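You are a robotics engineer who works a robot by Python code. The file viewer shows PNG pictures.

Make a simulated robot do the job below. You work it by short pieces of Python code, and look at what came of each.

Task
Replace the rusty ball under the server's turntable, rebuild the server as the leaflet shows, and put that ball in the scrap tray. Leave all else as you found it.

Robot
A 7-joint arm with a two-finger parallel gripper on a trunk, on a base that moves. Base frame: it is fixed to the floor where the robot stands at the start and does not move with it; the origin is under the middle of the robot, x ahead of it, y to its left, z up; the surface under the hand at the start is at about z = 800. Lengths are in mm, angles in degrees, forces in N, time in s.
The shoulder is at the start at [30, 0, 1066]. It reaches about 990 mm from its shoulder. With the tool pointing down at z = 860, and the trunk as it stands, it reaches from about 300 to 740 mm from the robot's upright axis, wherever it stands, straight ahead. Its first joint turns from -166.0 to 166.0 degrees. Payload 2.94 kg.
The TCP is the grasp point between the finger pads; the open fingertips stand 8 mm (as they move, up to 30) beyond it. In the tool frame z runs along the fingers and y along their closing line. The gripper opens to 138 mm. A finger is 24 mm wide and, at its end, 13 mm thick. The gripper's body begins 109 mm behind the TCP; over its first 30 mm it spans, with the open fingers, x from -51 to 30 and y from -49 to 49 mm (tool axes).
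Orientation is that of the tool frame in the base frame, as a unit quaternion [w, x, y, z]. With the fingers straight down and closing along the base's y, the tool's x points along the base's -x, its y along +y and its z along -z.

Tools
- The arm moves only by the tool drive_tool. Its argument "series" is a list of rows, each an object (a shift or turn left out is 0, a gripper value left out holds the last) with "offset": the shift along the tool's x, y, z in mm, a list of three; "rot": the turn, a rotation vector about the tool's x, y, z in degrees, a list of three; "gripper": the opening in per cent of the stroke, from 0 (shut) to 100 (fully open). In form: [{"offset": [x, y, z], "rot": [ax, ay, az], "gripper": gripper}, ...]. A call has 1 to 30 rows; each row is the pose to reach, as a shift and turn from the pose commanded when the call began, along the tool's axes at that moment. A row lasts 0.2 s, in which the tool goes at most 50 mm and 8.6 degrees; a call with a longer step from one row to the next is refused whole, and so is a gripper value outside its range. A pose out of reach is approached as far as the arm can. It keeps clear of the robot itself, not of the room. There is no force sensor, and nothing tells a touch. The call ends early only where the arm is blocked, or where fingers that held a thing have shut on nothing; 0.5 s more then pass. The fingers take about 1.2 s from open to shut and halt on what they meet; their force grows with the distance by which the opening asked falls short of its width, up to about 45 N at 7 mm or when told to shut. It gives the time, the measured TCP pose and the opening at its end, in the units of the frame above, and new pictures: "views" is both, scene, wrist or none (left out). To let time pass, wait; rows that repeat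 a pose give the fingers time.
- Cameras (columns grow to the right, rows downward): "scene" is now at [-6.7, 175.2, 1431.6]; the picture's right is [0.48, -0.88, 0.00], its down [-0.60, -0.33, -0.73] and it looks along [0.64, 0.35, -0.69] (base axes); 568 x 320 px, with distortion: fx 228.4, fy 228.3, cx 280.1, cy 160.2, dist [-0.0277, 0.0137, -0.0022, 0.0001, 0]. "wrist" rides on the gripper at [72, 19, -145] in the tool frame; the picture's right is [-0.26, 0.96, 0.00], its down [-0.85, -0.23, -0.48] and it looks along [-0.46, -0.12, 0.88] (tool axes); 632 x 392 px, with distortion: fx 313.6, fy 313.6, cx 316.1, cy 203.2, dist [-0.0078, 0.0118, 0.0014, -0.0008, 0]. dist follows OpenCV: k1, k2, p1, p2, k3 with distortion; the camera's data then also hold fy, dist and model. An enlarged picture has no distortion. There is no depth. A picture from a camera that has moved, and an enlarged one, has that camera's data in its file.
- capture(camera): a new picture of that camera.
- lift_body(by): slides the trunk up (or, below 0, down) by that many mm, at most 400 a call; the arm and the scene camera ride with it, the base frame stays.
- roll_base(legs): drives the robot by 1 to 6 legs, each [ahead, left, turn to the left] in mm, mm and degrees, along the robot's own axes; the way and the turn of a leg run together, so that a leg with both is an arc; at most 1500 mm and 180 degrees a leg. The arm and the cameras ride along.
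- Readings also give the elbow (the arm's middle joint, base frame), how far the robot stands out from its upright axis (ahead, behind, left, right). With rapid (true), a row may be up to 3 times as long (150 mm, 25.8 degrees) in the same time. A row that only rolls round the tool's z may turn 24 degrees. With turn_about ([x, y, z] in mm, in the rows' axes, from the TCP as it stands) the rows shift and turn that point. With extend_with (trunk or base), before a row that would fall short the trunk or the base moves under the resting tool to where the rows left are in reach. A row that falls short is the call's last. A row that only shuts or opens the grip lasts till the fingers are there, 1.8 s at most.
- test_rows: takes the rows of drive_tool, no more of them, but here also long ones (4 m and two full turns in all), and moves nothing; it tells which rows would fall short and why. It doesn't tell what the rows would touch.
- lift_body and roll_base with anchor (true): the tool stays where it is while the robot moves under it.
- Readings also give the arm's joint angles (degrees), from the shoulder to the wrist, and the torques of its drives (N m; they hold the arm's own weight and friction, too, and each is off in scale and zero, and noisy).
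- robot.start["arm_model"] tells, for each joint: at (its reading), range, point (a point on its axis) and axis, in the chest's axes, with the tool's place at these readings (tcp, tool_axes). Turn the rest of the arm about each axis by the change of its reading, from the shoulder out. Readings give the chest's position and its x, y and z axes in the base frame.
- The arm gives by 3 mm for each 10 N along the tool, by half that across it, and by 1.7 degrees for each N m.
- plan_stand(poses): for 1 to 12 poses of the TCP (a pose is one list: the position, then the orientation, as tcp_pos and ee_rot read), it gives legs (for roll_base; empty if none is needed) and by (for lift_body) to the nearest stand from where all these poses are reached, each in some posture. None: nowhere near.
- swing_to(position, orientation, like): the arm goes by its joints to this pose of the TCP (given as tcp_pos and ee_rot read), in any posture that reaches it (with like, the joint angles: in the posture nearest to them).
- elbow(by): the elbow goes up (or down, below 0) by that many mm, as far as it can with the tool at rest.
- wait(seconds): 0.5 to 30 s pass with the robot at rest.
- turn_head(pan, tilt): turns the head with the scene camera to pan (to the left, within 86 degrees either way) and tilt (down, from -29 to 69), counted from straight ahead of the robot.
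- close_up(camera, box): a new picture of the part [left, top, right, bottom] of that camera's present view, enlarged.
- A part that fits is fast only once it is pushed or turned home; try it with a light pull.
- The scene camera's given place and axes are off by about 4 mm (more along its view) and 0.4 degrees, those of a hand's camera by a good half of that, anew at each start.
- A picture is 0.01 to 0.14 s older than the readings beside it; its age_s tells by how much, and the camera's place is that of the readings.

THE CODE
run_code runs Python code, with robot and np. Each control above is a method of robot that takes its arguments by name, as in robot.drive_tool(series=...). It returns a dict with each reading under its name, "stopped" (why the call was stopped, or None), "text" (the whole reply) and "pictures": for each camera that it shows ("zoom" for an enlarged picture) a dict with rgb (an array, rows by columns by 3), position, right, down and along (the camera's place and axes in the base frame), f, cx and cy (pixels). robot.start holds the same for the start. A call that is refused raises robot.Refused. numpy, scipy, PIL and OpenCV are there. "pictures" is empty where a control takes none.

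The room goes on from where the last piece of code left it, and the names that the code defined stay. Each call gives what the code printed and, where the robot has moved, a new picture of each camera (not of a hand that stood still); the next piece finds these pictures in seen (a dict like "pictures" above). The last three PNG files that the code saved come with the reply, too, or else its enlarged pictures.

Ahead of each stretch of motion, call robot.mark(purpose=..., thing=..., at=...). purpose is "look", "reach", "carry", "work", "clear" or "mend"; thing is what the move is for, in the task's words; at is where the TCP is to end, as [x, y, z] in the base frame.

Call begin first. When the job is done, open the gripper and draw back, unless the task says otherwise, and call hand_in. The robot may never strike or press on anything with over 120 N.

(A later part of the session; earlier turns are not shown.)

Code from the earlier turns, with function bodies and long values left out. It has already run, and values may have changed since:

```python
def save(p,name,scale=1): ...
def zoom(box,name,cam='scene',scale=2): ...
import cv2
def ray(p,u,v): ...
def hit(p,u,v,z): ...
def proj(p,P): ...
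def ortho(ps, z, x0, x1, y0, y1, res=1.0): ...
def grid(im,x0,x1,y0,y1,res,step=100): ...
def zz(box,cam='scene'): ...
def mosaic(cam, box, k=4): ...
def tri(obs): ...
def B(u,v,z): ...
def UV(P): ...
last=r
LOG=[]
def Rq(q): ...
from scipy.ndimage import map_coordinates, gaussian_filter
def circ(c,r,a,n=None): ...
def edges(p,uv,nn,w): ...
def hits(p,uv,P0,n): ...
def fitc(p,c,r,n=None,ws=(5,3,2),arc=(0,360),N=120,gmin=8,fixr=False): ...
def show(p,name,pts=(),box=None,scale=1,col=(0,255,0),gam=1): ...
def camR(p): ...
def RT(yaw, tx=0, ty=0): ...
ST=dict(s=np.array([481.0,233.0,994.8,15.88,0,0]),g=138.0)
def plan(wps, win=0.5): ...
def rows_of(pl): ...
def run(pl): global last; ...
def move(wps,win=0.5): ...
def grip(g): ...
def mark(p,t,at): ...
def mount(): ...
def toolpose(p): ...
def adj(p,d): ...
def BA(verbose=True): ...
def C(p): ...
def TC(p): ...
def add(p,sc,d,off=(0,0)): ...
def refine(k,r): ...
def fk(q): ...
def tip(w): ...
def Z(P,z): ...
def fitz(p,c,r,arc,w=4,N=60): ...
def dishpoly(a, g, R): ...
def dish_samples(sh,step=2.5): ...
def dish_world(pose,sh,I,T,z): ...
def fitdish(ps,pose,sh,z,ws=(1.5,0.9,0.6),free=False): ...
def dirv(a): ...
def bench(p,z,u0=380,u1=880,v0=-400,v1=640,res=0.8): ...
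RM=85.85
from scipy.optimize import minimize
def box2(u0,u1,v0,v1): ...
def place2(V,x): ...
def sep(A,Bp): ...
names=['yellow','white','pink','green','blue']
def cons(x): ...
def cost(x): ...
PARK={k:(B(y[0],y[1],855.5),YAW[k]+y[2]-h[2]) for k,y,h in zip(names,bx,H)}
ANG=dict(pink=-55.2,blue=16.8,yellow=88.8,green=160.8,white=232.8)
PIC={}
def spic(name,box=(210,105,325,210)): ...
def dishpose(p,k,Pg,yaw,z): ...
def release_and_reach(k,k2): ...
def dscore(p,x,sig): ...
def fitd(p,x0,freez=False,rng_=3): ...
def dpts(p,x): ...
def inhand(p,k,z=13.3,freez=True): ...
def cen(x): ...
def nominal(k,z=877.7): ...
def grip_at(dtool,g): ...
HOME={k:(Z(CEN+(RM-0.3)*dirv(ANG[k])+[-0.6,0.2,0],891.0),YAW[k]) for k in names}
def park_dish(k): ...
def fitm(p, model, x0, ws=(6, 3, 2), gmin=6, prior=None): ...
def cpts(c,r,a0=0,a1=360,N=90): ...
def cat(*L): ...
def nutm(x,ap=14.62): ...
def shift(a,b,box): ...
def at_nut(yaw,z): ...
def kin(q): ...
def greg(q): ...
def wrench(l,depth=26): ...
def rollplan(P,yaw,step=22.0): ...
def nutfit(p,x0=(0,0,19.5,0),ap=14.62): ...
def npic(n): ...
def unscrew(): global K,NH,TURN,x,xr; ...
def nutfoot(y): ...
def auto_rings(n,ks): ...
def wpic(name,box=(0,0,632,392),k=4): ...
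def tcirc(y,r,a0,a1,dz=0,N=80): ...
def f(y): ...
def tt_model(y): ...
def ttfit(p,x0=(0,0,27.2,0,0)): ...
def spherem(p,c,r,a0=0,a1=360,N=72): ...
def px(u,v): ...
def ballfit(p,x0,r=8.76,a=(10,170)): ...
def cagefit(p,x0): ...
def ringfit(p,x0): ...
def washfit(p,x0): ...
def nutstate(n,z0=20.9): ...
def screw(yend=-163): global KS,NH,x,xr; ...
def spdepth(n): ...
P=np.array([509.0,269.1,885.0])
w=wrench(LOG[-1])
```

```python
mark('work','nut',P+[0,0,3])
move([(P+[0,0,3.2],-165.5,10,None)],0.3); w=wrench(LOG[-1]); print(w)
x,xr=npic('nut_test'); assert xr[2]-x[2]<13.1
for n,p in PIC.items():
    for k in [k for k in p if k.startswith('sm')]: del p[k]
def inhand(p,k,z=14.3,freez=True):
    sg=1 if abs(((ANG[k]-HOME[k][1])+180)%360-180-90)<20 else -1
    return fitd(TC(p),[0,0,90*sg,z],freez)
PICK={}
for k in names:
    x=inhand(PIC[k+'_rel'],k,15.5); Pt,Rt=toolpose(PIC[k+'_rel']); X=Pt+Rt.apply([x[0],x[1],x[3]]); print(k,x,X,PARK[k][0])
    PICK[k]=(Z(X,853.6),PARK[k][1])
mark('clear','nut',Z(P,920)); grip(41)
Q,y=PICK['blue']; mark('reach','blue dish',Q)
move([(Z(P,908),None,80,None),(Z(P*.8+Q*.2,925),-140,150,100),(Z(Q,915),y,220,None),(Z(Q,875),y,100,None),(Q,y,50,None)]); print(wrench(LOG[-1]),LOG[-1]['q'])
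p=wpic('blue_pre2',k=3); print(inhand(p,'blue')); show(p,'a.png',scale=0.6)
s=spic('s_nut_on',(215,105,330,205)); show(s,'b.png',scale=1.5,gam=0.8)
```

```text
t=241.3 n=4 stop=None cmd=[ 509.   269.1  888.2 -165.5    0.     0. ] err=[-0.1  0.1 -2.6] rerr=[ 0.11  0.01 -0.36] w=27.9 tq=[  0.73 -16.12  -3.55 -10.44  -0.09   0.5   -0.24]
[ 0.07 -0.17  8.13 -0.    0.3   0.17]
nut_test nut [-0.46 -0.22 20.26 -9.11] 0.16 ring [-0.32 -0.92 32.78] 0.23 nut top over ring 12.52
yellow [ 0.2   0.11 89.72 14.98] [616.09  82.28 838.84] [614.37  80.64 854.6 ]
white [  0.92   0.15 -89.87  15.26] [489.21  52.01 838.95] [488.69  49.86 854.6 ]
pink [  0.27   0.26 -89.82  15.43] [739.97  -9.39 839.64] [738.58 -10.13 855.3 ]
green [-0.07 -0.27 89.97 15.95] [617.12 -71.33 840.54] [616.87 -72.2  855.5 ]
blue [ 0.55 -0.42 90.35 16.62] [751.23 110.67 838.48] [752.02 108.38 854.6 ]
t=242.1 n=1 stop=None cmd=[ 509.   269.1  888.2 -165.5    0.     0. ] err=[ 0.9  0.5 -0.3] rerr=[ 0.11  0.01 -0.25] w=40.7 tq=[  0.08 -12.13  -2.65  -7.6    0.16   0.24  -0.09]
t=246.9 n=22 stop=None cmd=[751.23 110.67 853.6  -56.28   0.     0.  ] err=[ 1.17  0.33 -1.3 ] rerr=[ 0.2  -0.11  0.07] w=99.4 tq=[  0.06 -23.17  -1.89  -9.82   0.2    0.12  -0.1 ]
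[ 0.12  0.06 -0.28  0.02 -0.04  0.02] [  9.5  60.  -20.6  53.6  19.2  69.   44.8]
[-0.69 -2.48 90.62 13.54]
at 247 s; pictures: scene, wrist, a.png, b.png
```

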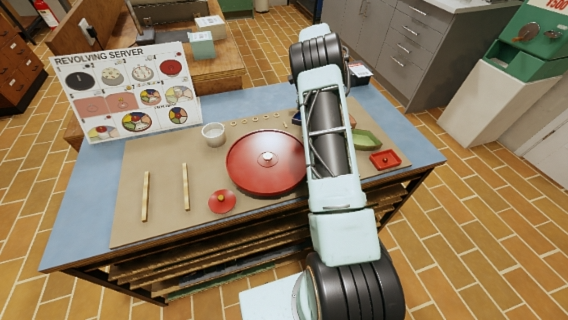

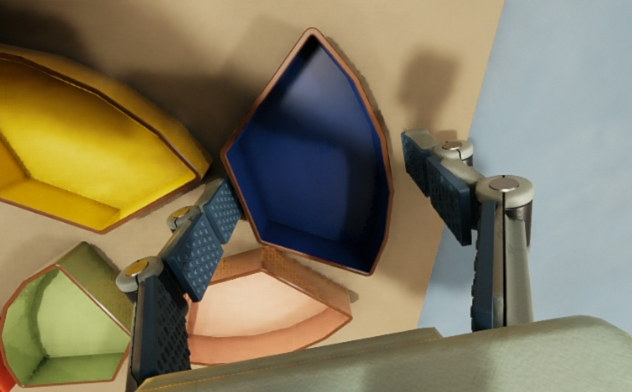

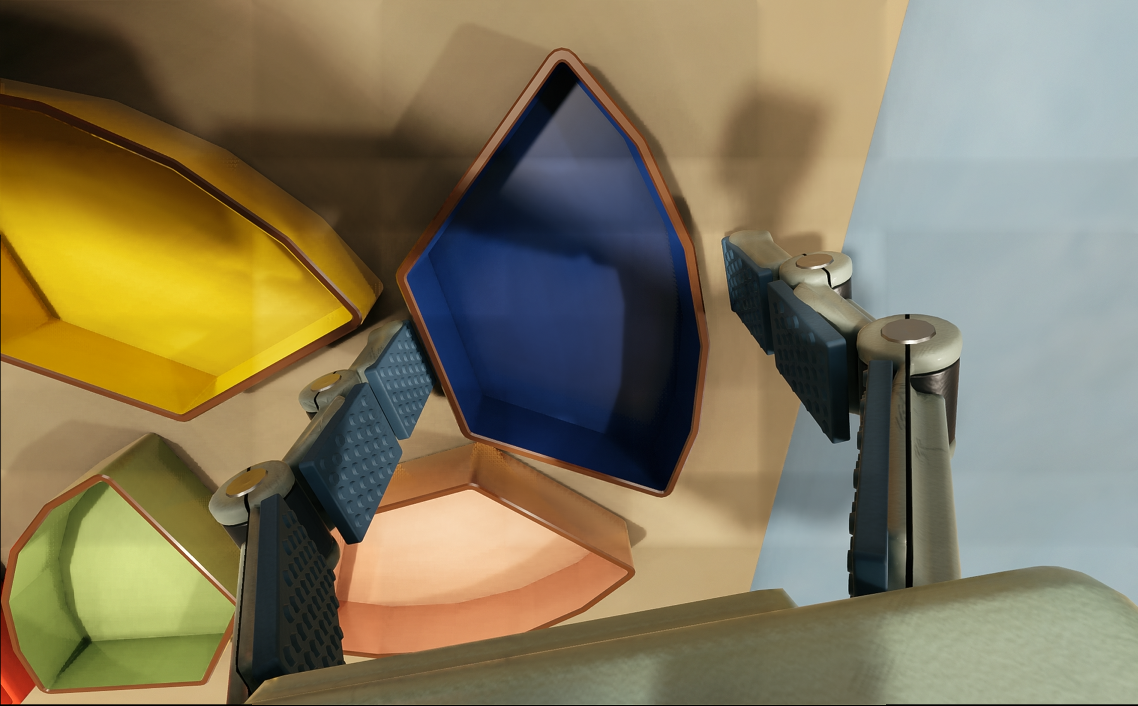

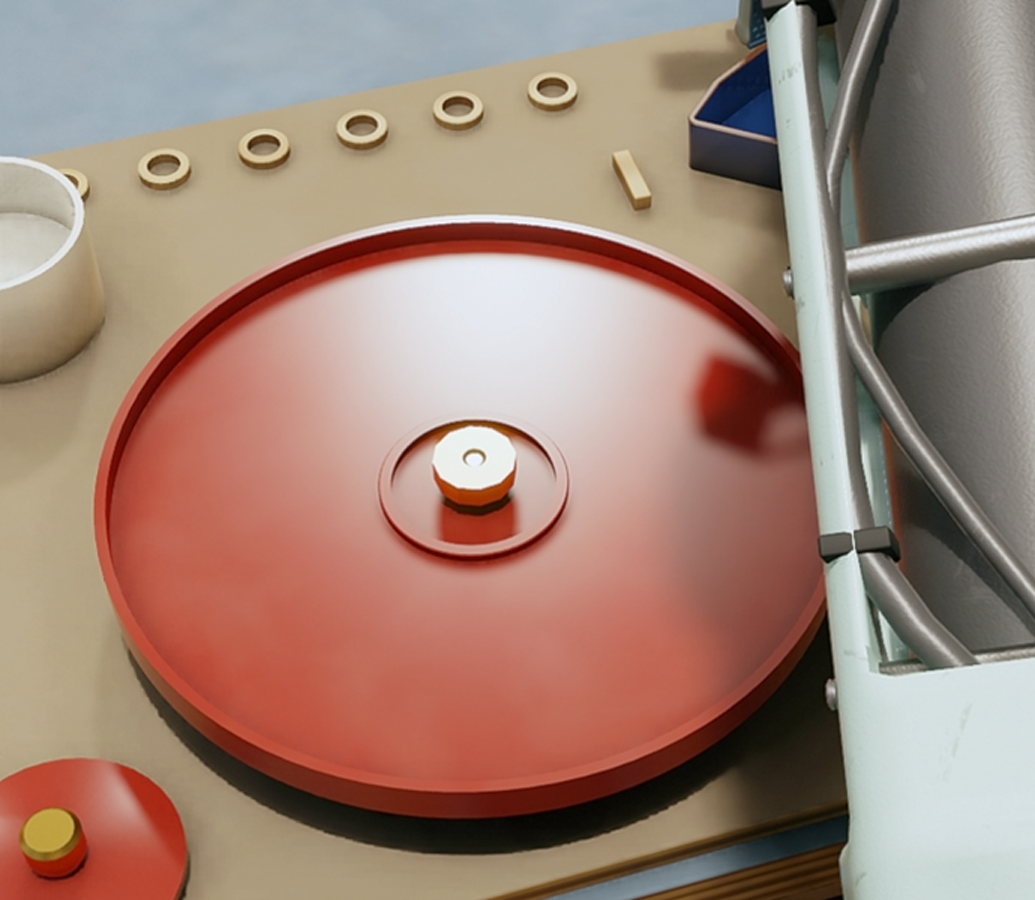

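```python
CEN=np.array([509.8,269.4,0])
def cscore(p,x,sig):
    key='sm%.1f'%sig
    if key not in p: p[key]=cv2.GaussianBlur(np.sqrt(p['rgb'].astype(np.float32)/255)*255,(0,0),sig)
    P,D=cat(cpts(x,30.1,N=70),cpts(x,34.4,N=70),cpts(x+[0,0,6],135.8,N=300),cpts(x+[0,0,6],131.8,N=300))
    uv=proj(p,P); t=proj(p,P+D*0.1)-uv; nn=np.stack([t[:,1],-t[:,0]],1); nn*=max(sig,1)/np.linalg.norm(nn,axis=1)[:,None]
    pts=np.stack([uv+nn,uv-nn]); c=np.stack([map_coordinates(p[key][...,i],[pts[...,1],pts[...,0]],order=1,mode='nearest') for i in range(3)],-1)
    return np.sqrt(np.linalg.norm(c[0]-c[1],axis=1)+1).mean()
def ttcen(q):
    x0=Z(CEN,851.9); c=sorted([(-cscore(q,x0+[dx,dy,dz],1.5),dx,dy,dz) for dx in np.arange(-2.5,2.6,.5) for dy in np.arange(-2.5,2.6,.5) for dz in (-1,0,1)])
    o=[minimize(lambda y:-cscore(q,y,1.0),x0+t[1:],method='Nelder-Mead',options=dict(initial_simplex=x0+t[1:]+np.r_[np.zeros((1,3)),np.eye(3)*.3],xatol=.02,fatol=1e-4)) for t in c[:3]]
    return min(o,key=lambda s:s.fun).x
PLACED=[]; ROT=0.0; INH={}
def wrap(a): return (a+180)%360-180
def survey(n,k):
    # where the held dish is against the turntable and the dishes already there, all from one picture
    p=wpic(n,k=3); q=C(p); c=ttcen(q); Pt,Rt=toolpose(p); x=INH[k]
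    X=Pt+Rt.apply([x[0],x[1],x[3]]); a=Rt.apply(dirv(x[2])); a=np.degrees(np.arctan2(a[1],a[0]))
    pts=[proj(q,cpts(c+[0,0,6],135.8,N=200)[0]),proj(q,cpts(c,30.1)[0]),dpts(q,np.r_[X[:2],a,X[2]])]; rots=[]
    for j in PLACED:
        x0=np.r_[(c+RM*dirv(ANG[j]+ROT))[:2],ANG[j]+ROT,c[2]+24.4]; y=fitd(q,x0,rng_=3); pts.append(dpts(q,y)); d=y[:2]-c[:2]
        rots.append(wrap(np.degrees(np.arctan2(d[1],d[0]))-ANG[j])); print('  ',j,'radial',round(np.hypot(*d)-RM,2),'round',round(rots[-1],2),'own turn',round(wrap(y[2]-ANG[j]),2))
    show(p,'a.png',pts,box=(0,0,1896,1100),scale=0.8,gam=0.8)
    d=Z(c+RM*dirv(ANG[k]+ROT),c[2]+24.4)-X; print('centre',c,'to go',d,'turn',round(wrap(ANG[k]+ROT-a),2)); return d,wrap(ANG[k]+ROT-a),rots
def fetch(k,hover):
    x=inhand(PIC[k+'_pre2'],k); grip_at([0,x[1]*0.8,0],79); assert 82<last['grip_width']<88
    x=INH[k]=inhand(wpic(k+'_grip2',k=3),k); print('in hand',x)
    Q=ST['s'][:3].copy(); y=ST['s'][3]; y2=HOME[k][1]; a=RT(y2).apply(dirv(x[2])); y2+=wrap(ANG[k]+ROT-np.degrees(np.arctan2(a[1],a[0])))
    P=Z(CEN+RM*dirv(ANG[k]+ROT),876.3)-RT(y2).apply([x[0],x[1],x[3]])
    mark('carry',k+' dish',P)
    move([(Z(Q,875),y,60,None),(Z(Q,942),y,130,None),(Z(P,942),y2,220,None),(P+[0,0,hover+12],y2,80,None),(P+[0,0,hover],y2,35,None)])
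    assert 82<last['grip_width']<88
    return survey(k+'_hov',k)
d,da,rots=fetch('blue',15)
```

```text
t=248.1 n=2 stop=None cmd=[749.58 109.56 853.6  -56.28   0.     0.  ] err=[ 1.62 -0.76 -1.5 ] rerr=[ 0.2  -0.11  0.07] w=85.7 tq=[ -0.12 -23.06  -1.94 -10.1    0.1    0.16  -0.01]
in hand [-0.43 -0.11 90.36 13.84]
t=251.5 n=16 stop=None cmd=[591.96 294.66 905.14 -72.84   0.     0.  ] err=[ 1.24 -1.36 -0.64] rerr=[-0.09  0.07 -0.07] w=85.7 tq=[  0.78 -17.58  -2.08  -9.91   0.18   0.17  -0.13]
centre [509.37 270.37 853.03] to go [ -1.7    0.42 -13.77] turn 0.1
at 251 s; pictures: scene, wrist, a.png
```

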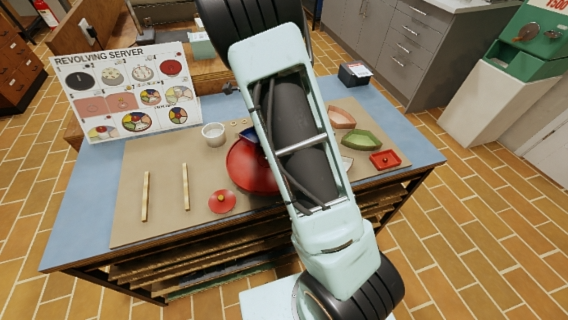

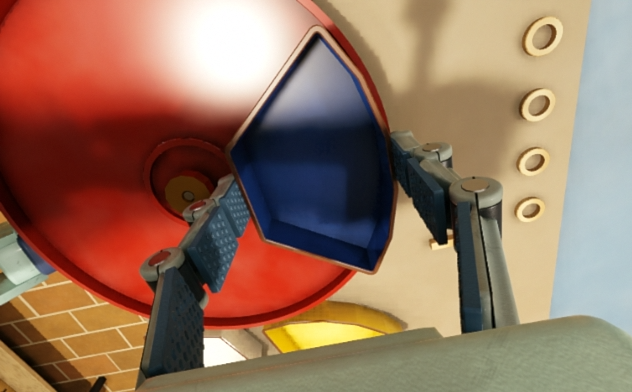

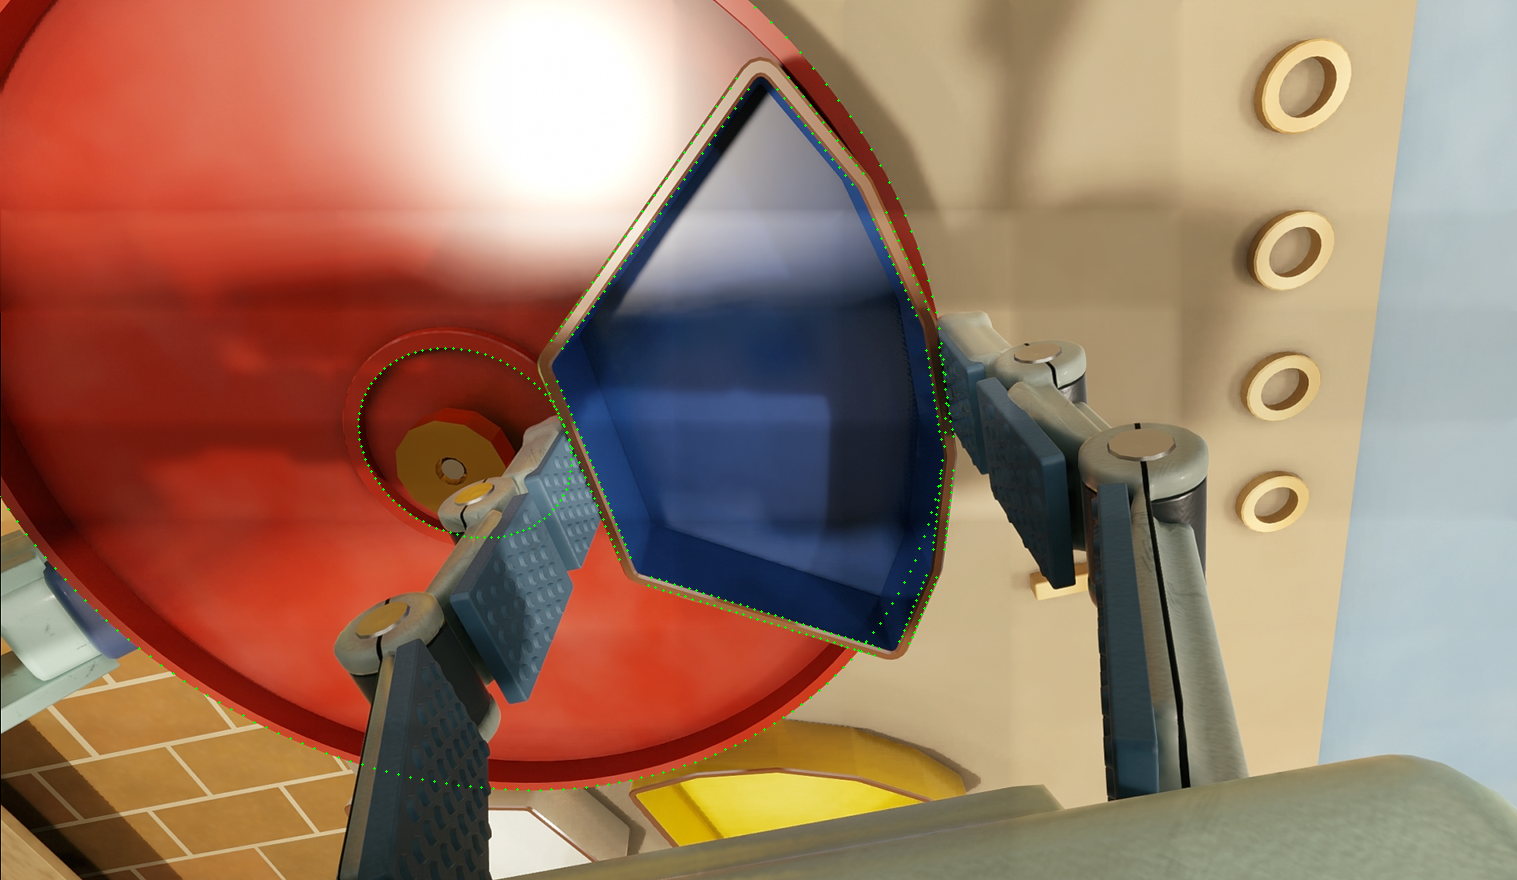

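```python
def lower(k,d,da,hover):
    assert np.linalg.norm(d[:2])<6 and abs(da)<3
    P0_=ST['s'][:3].copy(); P=P0_+[0.8*d[0],0.8*d[1],d[2]-1.0]; y=ST['s'][3]+da
    mark('carry',k+' dish',P)
    move([(Z(P,P0_[2]-2),y,10,None),(P+[0,0,8],y,35,None),(P,y,20,None)],0.4); w=wrench(LOG[-1]); print(w)
    return survey(k+'_set',k),w
(d,da,rots),w=lower('blue',d,da,15)
```

```text
t=252.9 n=6 stop=None cmd=[590.61 295.   890.38 -72.74   0.     0.  ] err=[-0.11  0.3  -0.68] rerr=[-0.09  0.07 -0.18] w=85.7 tq=[  0.61 -17.    -1.96  -9.56   0.19   0.15  -0.11]
[ 0.95  0.04 -0.62  0.06  0.21  0.03]
centre [508.48 270.05 852.45] to go [-0.31 -0.65 -0.03] turn 0.01
at 253 s; pictures: scene, wrist, a.png
```

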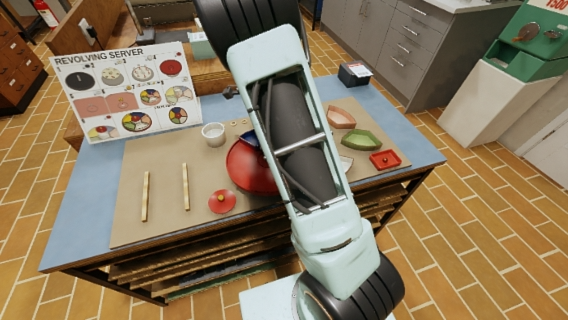

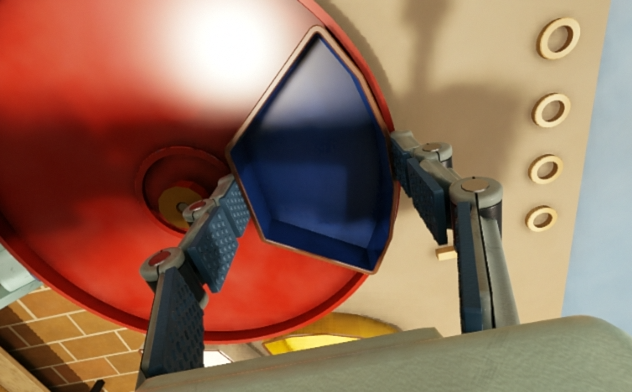

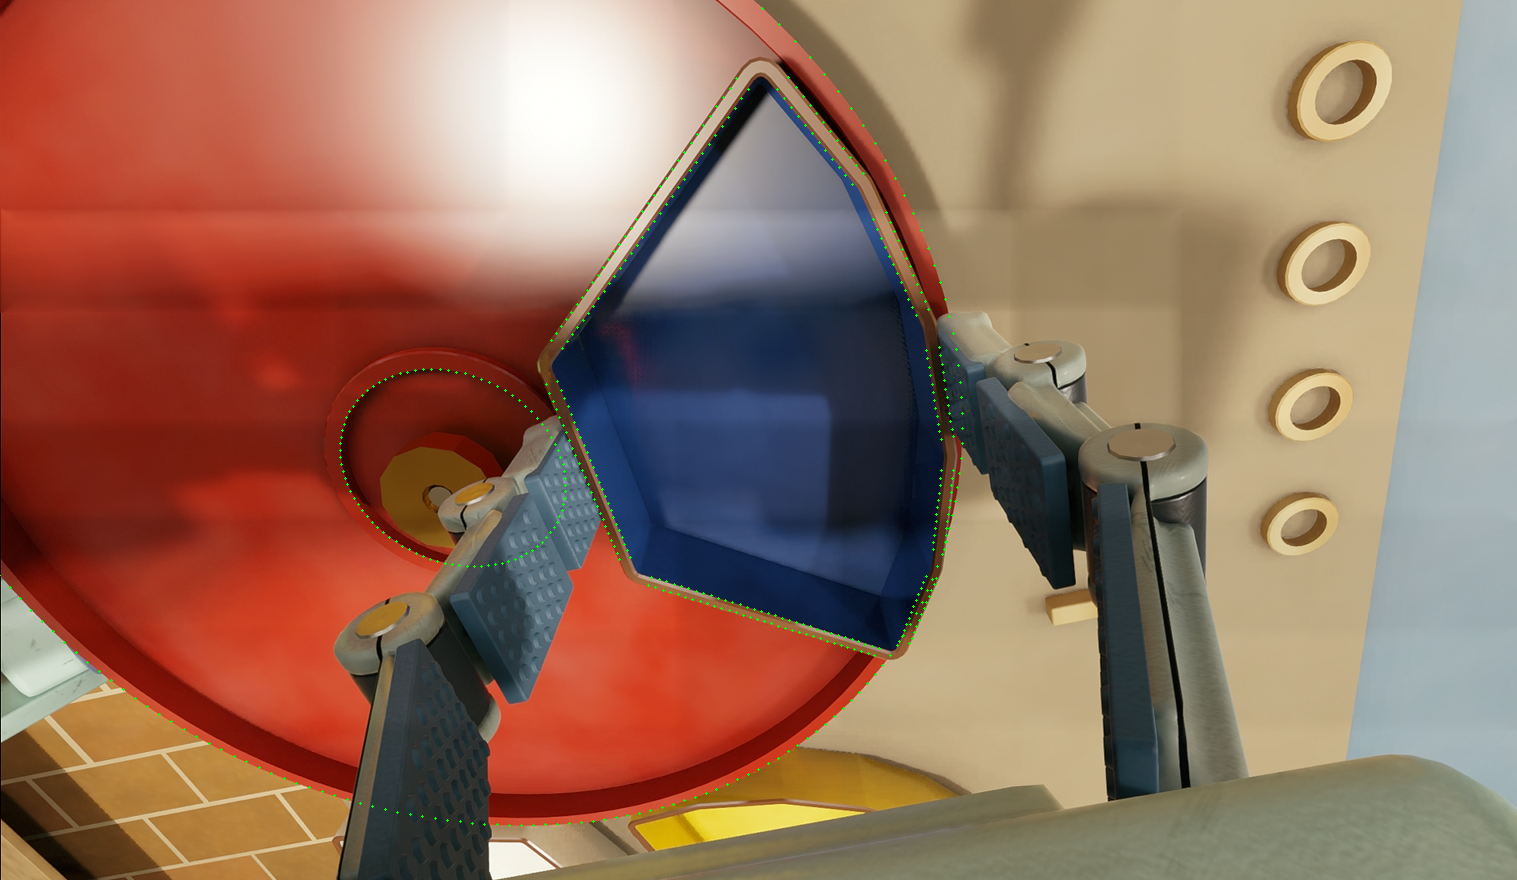

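```python
def next_dish(k,k2):
    P=ST['s'][:3].copy(); y=ST['s'][3]
    mark('clear',k+' dish',Z(P,930)); grip(100); PLACED.append(k)
    Q,y2=PICK[k2]; Q=Q+[-0.7,0,0.3]; mark('reach',k2+' dish',Q)
    move([(Z(P,912),y,70,None),(Z(P,930),y,120,None),(Z(Q,925),y2,220,None),(Z(Q,875),y2,110,None),(Q,y2,50,None)]); w=wrench(LOG[-1]); assert abs(w[2])<4,w
    p=wpic(k2+'_pre2',k=3); x=inhand(p,k2); print('pre',x); show(p,'b.png',[dpts(TC(p),x)],scale=0.5)
    for n,p in PIC.items():
        for kk in [kk for kk in p if kk.startswith('sm')]: del p[kk]
next_dish('blue','white'); d,da,rots=fetch('white',15)
```

```text
t=253.5 n=1 stop=None cmd=[590.61 295.   890.38 -72.74   0.     0.  ] err=[-0.11  0.3  -0.68] rerr=[ 0.    0.   -0.18] w=99.7 tq=[ -0.21 -16.73  -2.04  -9.48   0.12   0.33  -0.03]
t=257.0 n=16 stop=None cmd=[488.51  52.01 853.9  -52.41   0.     0.  ] err=[0.39 0.09 0.7 ] rerr=[-0.    0.26 -0.05] w=99.7 tq=[  0.4  -13.62  -1.35  -6.99   0.21   0.16  -0.09]
pre [ -0.09  -1.25 -89.72  15.47]
t=258.4 n=2 stop=None cmd=[487.72  51.4  853.9  -52.41   0.     0.  ] err=[ 0.28  1.5  -0.  ] rerr=[ 0.1   0.21 -0.05] w=85.7 tq=[  0.71 -13.63  -1.34  -7.     0.16   0.11  -0.13]
in hand [ -0.79   0.   -89.81  14.82]
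t=261.7 n=14 stop=None cmd=[457.26 201.49 906.12 -37.01   0.     0.  ] err=[-0.56 -0.29  0.68] rerr=[-0.04  0.25 -0.33] w=85.7 tq=[ -0.23 -11.73  -1.02  -8.44   0.08   0.1    0.  ]
   blue radial -0.78 round -0.38 own turn 0.35
centre [509.02 271.03 851.42] to go [ -0.31   1.31 -15.3 ] turn 0.3
at 262 s; pictures: scene, wrist, b.png, a.png
```

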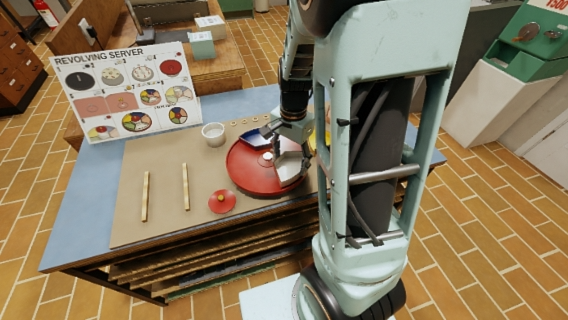

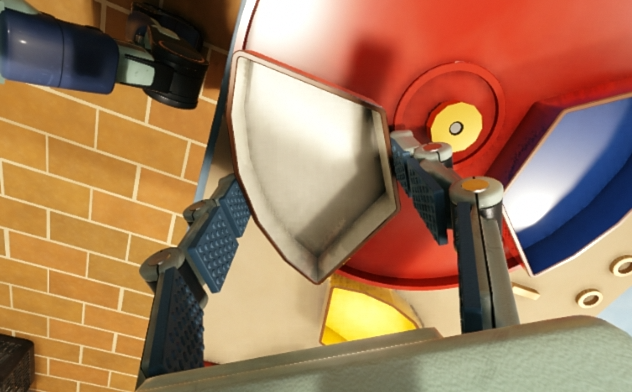

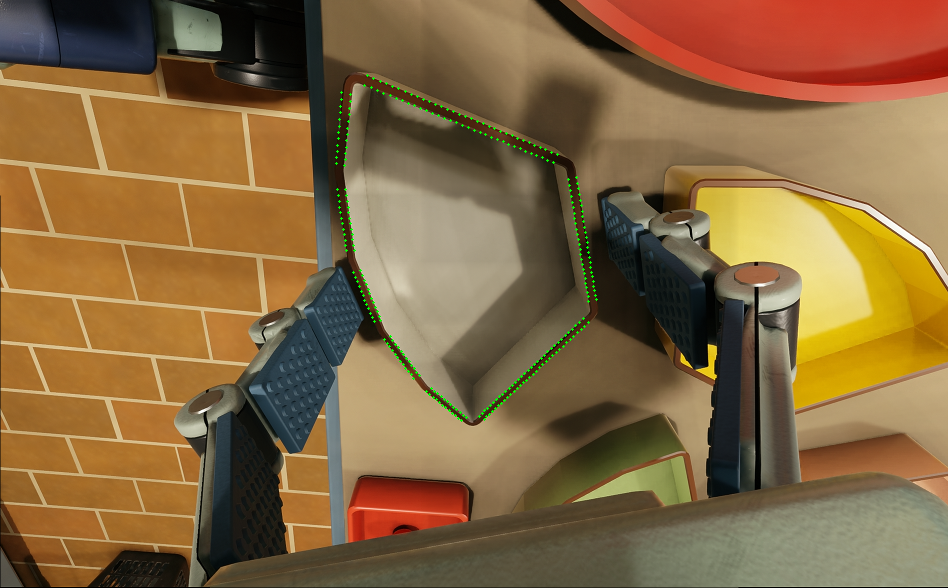

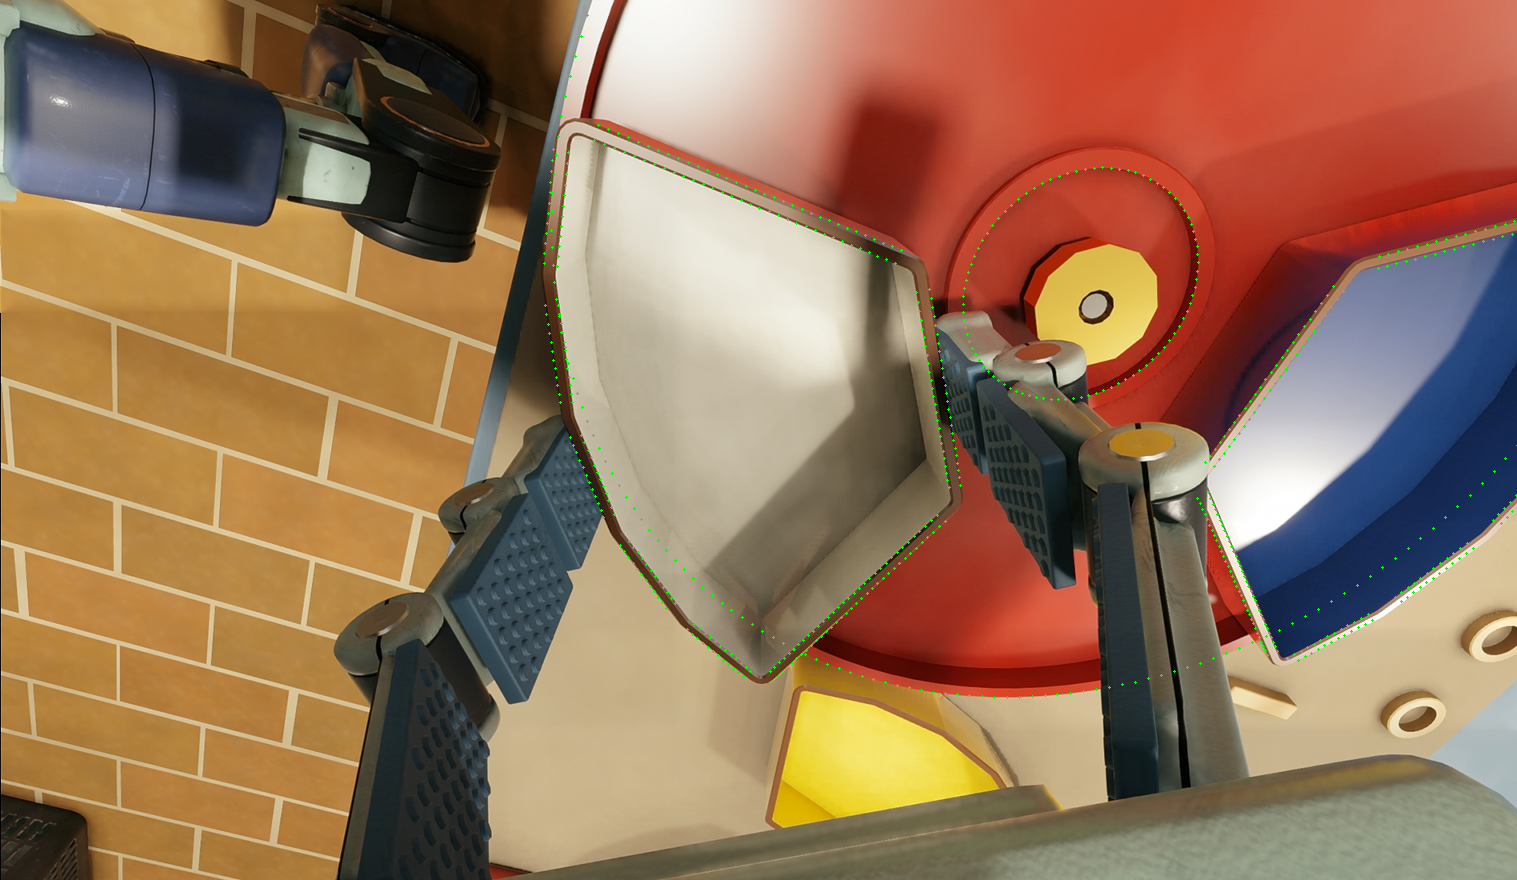

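```python
CEN=np.array([509.3,270.0,0]); d[:2]*=0.8; d[2]+=0.4
(d,da,rots),w=lower('white',d,da,15)
```

```text
t=263.0 n=6 stop=None cmd=[457.06 202.33 890.22 -36.71   0.     0.  ] err=[1.44 0.77 0.98] rerr=[ 0.22 -0.07  0.09] w=85.7 tq=[  0.68 -10.05  -0.76  -7.71   0.14  -0.05  -0.05]
[ 1.08 -0.36 -3.29  0.03  0.06 -0.03]
   blue radial -1.01 round 0.08 own turn -0.26
centre [509.43 270.   851.76] to go [-0.75 -1.07 -0.63] turn -0.27
at 263 s; pictures: scene, wrist, a.png
```

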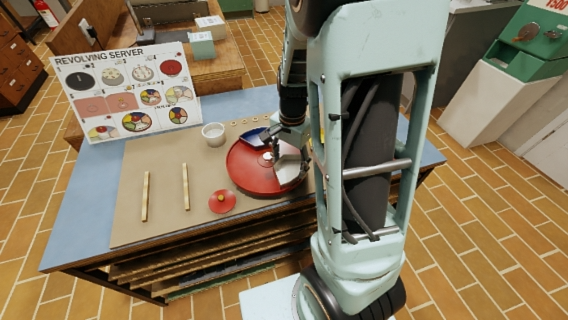

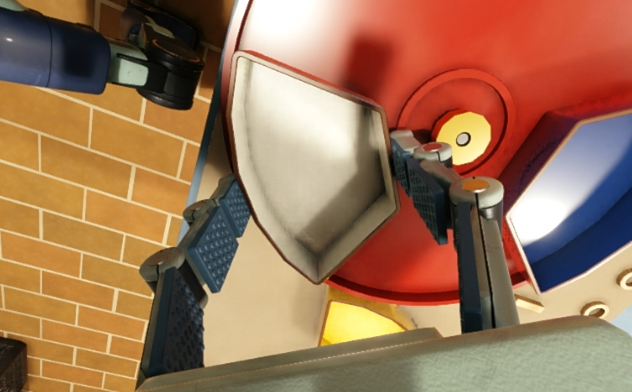

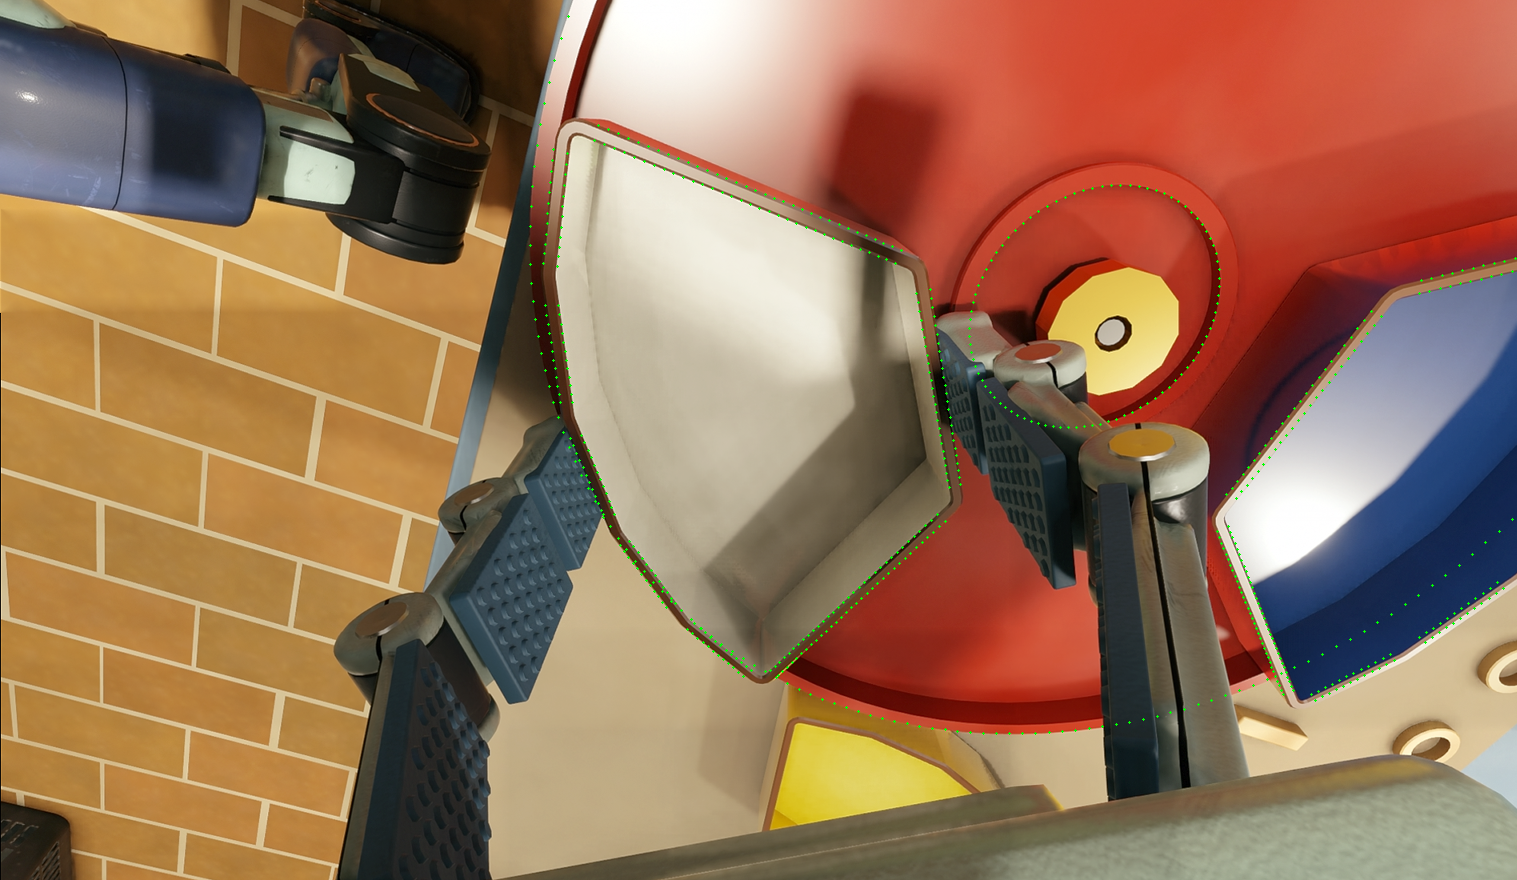

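```python
for n in ('white_pre','pink_pre','yellow_pre','blue_pre'):
    q=C(PIC[n]); c=ttcen(q); k=n.split('_')[0]; y=fitd(q,np.r_[(c+RM*dirv(ANG[k]))[:2],ANG[k],c[2]+24.4],True); print(n,c,'radial',np.hypot(*(y[:2]-c[:2]))-RM,'top',y[3]-c[2])
P=ST['s'][:3]+[-0.9,-1.0,0.7]; mark('carry','white dish',P)
move([(P,ST['s'][3]-0.2,10,None)],0.2); print(wrench(LOG[-1])); survey('white_set2','white')
next_dish('white','yellow'); d,da,rots=fetch('yellow',33)
```

```text
white_pre [509.74 269.73 851.61] radial 0.204993724103673 top 25.002360458279327
pink_pre [509.27 270.7  851.31] radial 0.14270297207110616 top 25.09469703072068
yellow_pre [509.66 268.68 852.24] radial 0.538460339957453 top 24.62433909640572
blue_pre [508.17 269.01 852.83] radial 0.5432494100193708 top 24.23674688208905
t=263.4 n=2 stop=None cmd=[456.16 201.33 890.92 -36.91   0.     0.  ] err=[1.84 0.77 0.48] rerr=[ 0.22 -0.07  0.19] w=85.7 tq=[  0.77 -10.03  -1.06  -6.61   0.07   0.27  -0.1 ]
[-0.44 -1.19 -3.61  0.18 -0.05  0.01]
   blue radial -0.97 round 0.13 own turn -0.12
centre [510.2  270.49 852.09] to go [-0.82 -0.89 -0.56] turn -0.37
t=264.2 n=1 stop=None cmd=[456.16 201.33 890.92 -36.91   0.     0.  ] err=[ 1.54  0.07 -1.32] rerr=[ 0.22 -0.07  0.19] w=99.6 tq=[  0.05 -11.64  -0.8   -7.69   0.11   0.1   -0.07]
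t=267.4 n=14 stop=None cmd=[615.39  82.28 853.9   -6.69   0.     0.  ] err=[-0.49  0.42 -2.1 ] rerr=[-0.23  0.01 -0.08] w=99.6 tq=[  0.24 -18.61  -1.45  -8.47   0.14   0.13  -0.1 ]
pre [-0.63  0.15 89.87 14.64]
t=268.3 n=1 stop=None cmd=[615.39  82.28 853.9   -6.69   0.     0.  ] err=[-0.49  0.42 -1.9 ] rerr=[-0.11  0.01 -0.08] w=85.6 tq=[ -0.08 -18.48  -1.78  -8.32   0.07   0.14  -0.01]
in hand [-0.68  0.09 89.77 14.81]
t=271.9 n=16 stop=None cmd=[510.42 355.76 924.11  -1.43   0.     0.  ] err=[ 1.38 -0.36 -0.51] rerr=[0.   0.   0.06] w=85.6 tq=[  0.58 -15.58  -0.59 -10.1    0.12   0.38  -0.14]
   blue radial -0.04 round 0.04 own turn -0.42
   white radial -1.99 round -0.16 own turn 0.53
centre [508.26 267.78 851.51] to go [ -1.03  -1.37 -33.23] turn -0.1
at 272 s; pictures: scene, wrist, b.png, a.png
```

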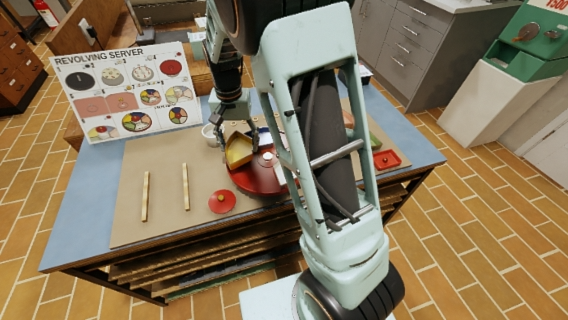

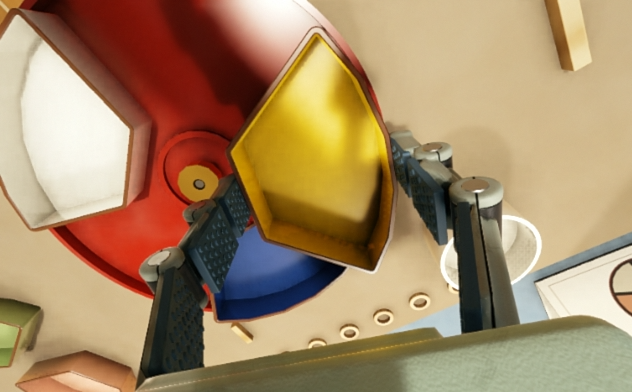

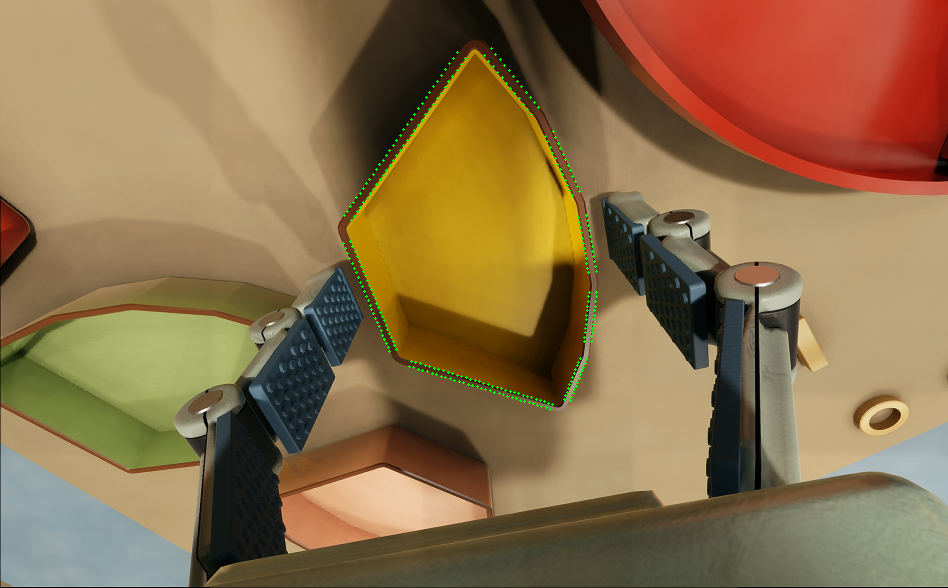

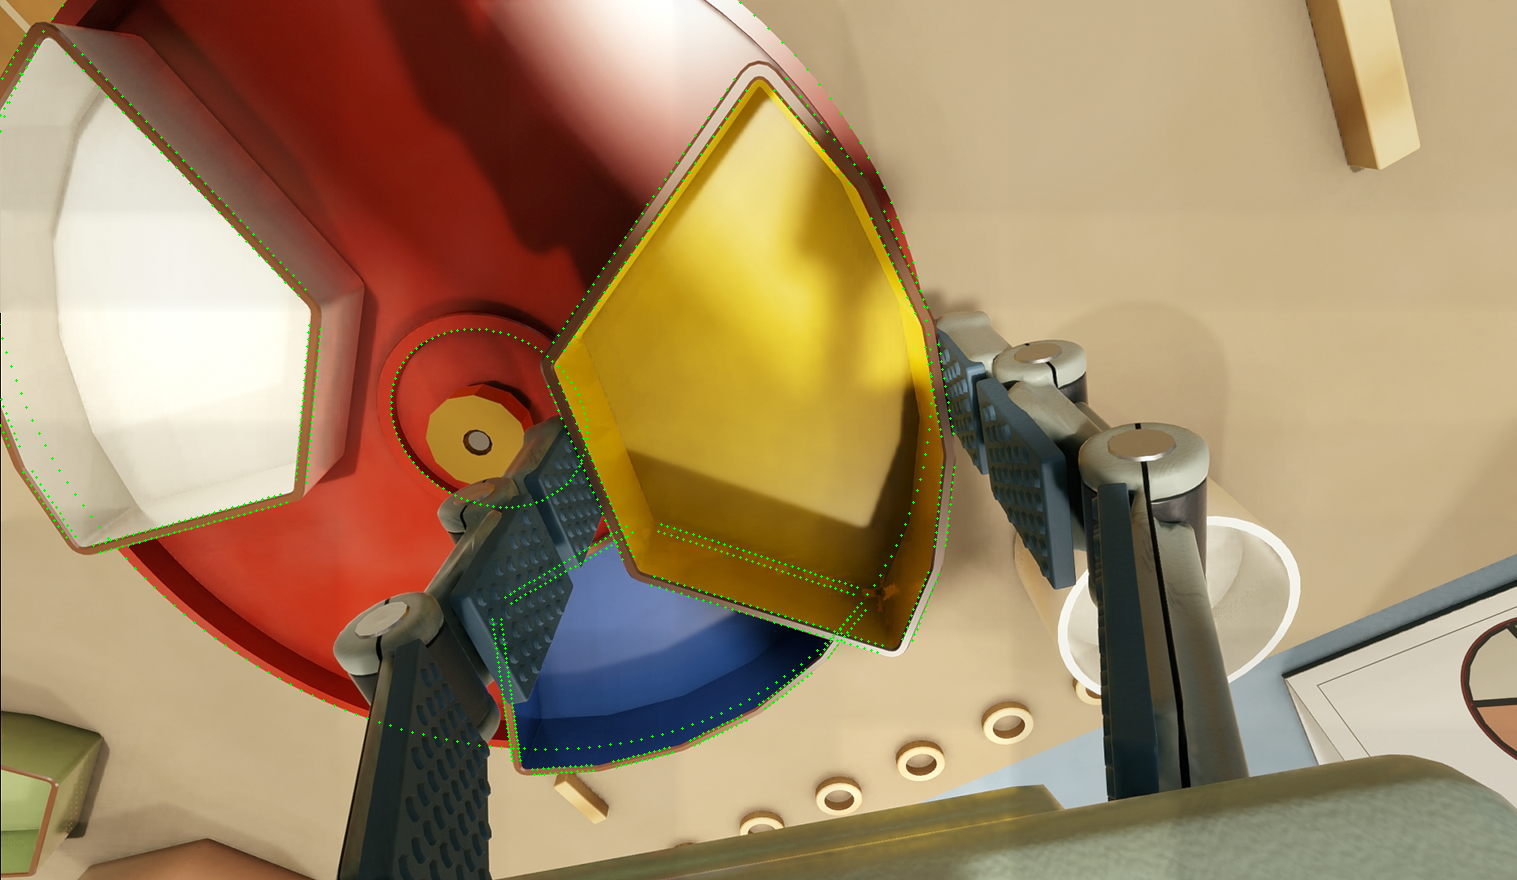

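```python
d=d+0.6*dirv(ANG['yellow']); d[2]+=0.4
(d,da,rots),w=lower('yellow',d,da,33)
```

```text
t=273.9 n=9 stop=None cmd=[509.61 355.15 890.28  -1.54   0.     0.  ] err=[ 0.89 -0.65  1.52] rerr=[-0.12 -0.11  0.28] w=85.6 tq=[ -0.8  -13.24  -0.49  -7.75   0.33   0.01  -0.01]
[ 0.2   1.44 -5.15 -0.19 -0.07 -0.06]
   blue radial -0.71 round 0.56 own turn 0.38
   white radial -2.32 round -0.16 own turn 0.39
centre [509.48 268.46 851.62] to go [-0.45 -0.7   0.06] turn -0.18
at 274 s; pictures: scene, wrist, a.png
```

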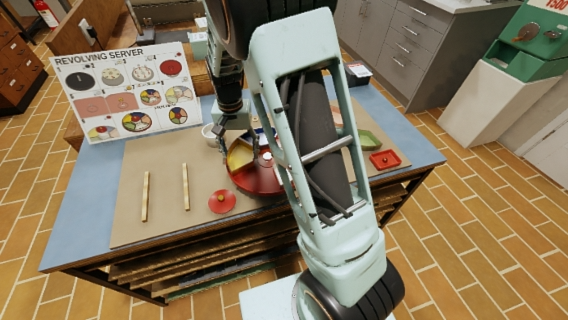

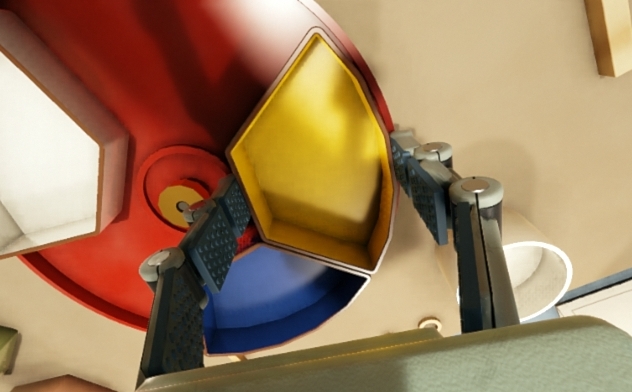

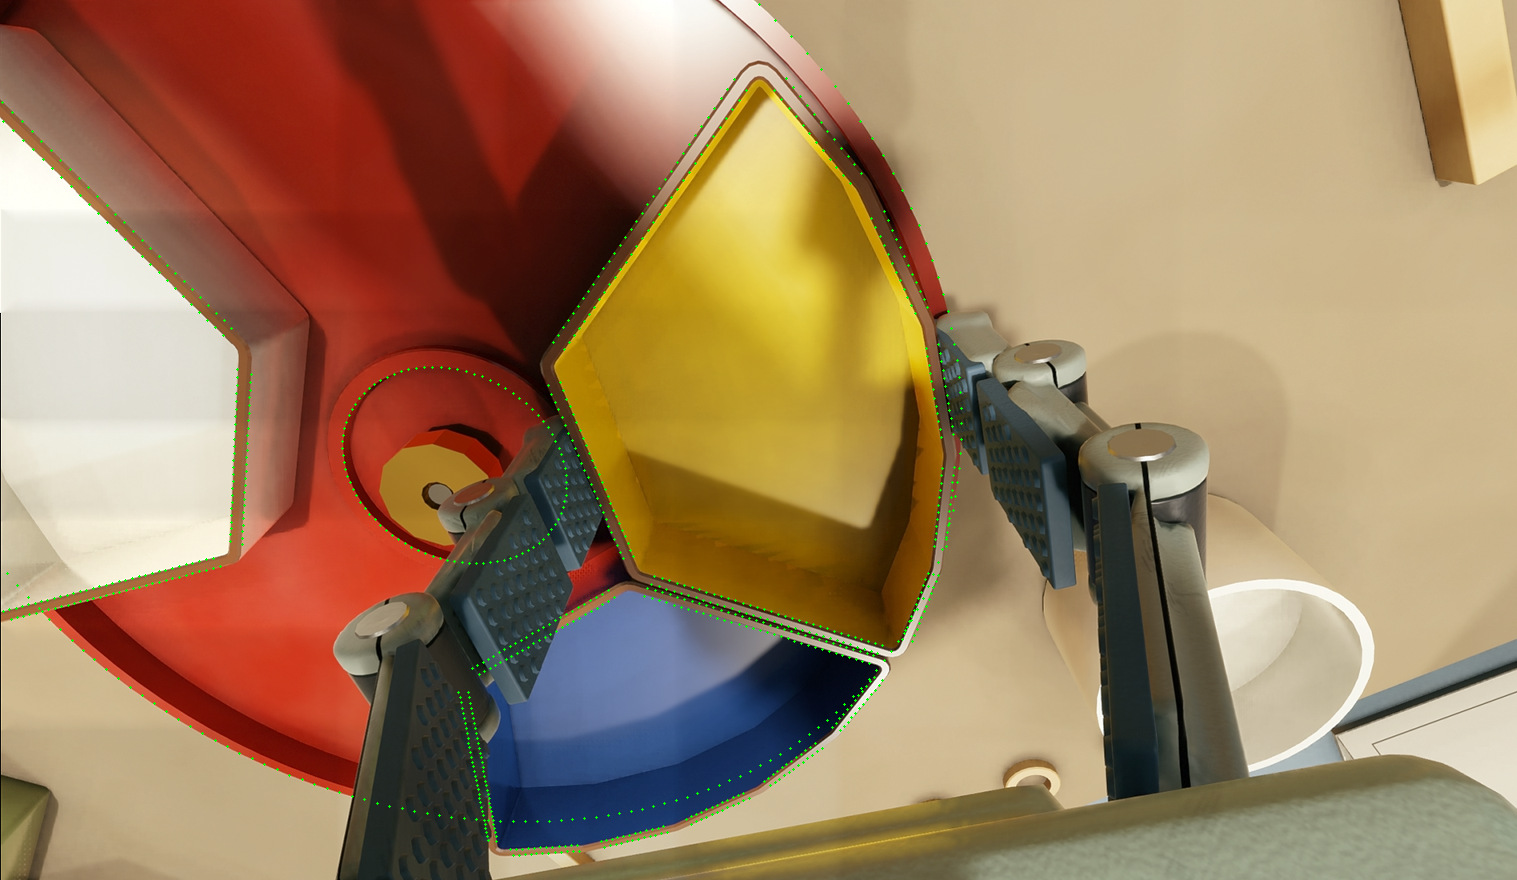

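```python
for n,ks in (('yellow_pre',('white','blue')),('pink_pre',('white','blue','yellow')),('green_grip',('white','pink','blue','yellow'))):
    q=C(PIC[n]); c=ttcen(q)
    for k in ks:
        y=fitd(q,np.r_[(c+RM*dirv(ANG[k]))[:2],ANG[k],c[2]+24.4]); dd=y[:2]-c[:2]; print('as found',n,k,round(np.hypot(*dd)-RM,2),round(wrap(np.degrees(np.arctan2(dd[1],dd[0]))-ANG[k]),2))
next_dish('yellow','pink'); d,da,rots=fetch('pink',33)
```

```text
as found yellow_pre white -0.89 -0.78
as found yellow_pre blue -0.53 0.35
as found pink_pre white 0.38 0.04
as found pink_pre blue -0.71 -2.02
as found pink_pre yellow -0.68 -0.52
as found green_grip white 0.32 -0.49
as found green_grip pink -2.78 0.41
as found green_grip blue -1.09 -1.75
as found green_grip yellow -0.77 1.84
t=274.7 n=1 stop=None cmd=[509.61 355.15 890.28  -1.54   0.     0.  ] err=[ 0.49  0.65 -1.68] rerr=[-0.11  0.    0.05] w=99.7 tq=[  0.57 -15.23  -0.78  -8.38   0.22   0.11  -0.14]
t=278.8 n=19 stop=None cmd=[739.27  -9.39 853.9   37.13   0.     0.  ] err=[ 0.23  0.49 -0.2 ] rerr=[ 0.25 -0.04 -0.3 ] w=99.7 tq=[  0.53 -23.71  -0.58 -10.38   0.13   0.13  -0.12]
pre [  1.01  -1.7  -90.05  14.19]
t=279.8 n=2 stop=None cmd=[740.08 -10.48 853.9   37.13   0.     0.  ] err=[ 0.62  0.08 -0.4 ] rerr=[ 0.15 -0.07 -0.3 ] w=85.6 tq=[  0.15 -23.58  -0.61 -10.34   0.15   0.31  -0.09]
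in hand [  1.21  -0.01 -90.06  14.73]
t=283.3 n=16 stop=None cmd=[559.29 200.2  924.03  34.74   0.     0.  ] err=[ 0.41  0.5  -2.13] rerr=[-0.11 -0.03  0.06] w=85.6 tq=[  0.17 -16.24  -0.63  -9.4    0.18   0.14  -0.14]
   blue radial -0.17 round -0.07 own turn 0.58
   white radial -0.97 round 0.8 own turn 0.55
   yellow radial -0.69 round -0.93 own turn 0.3
centre [508.99 270.4  851.33] to go [ -1.02  -0.13 -32.17] turn -0.19
at 283 s; pictures: scene, wrist, b.png, a.png
```

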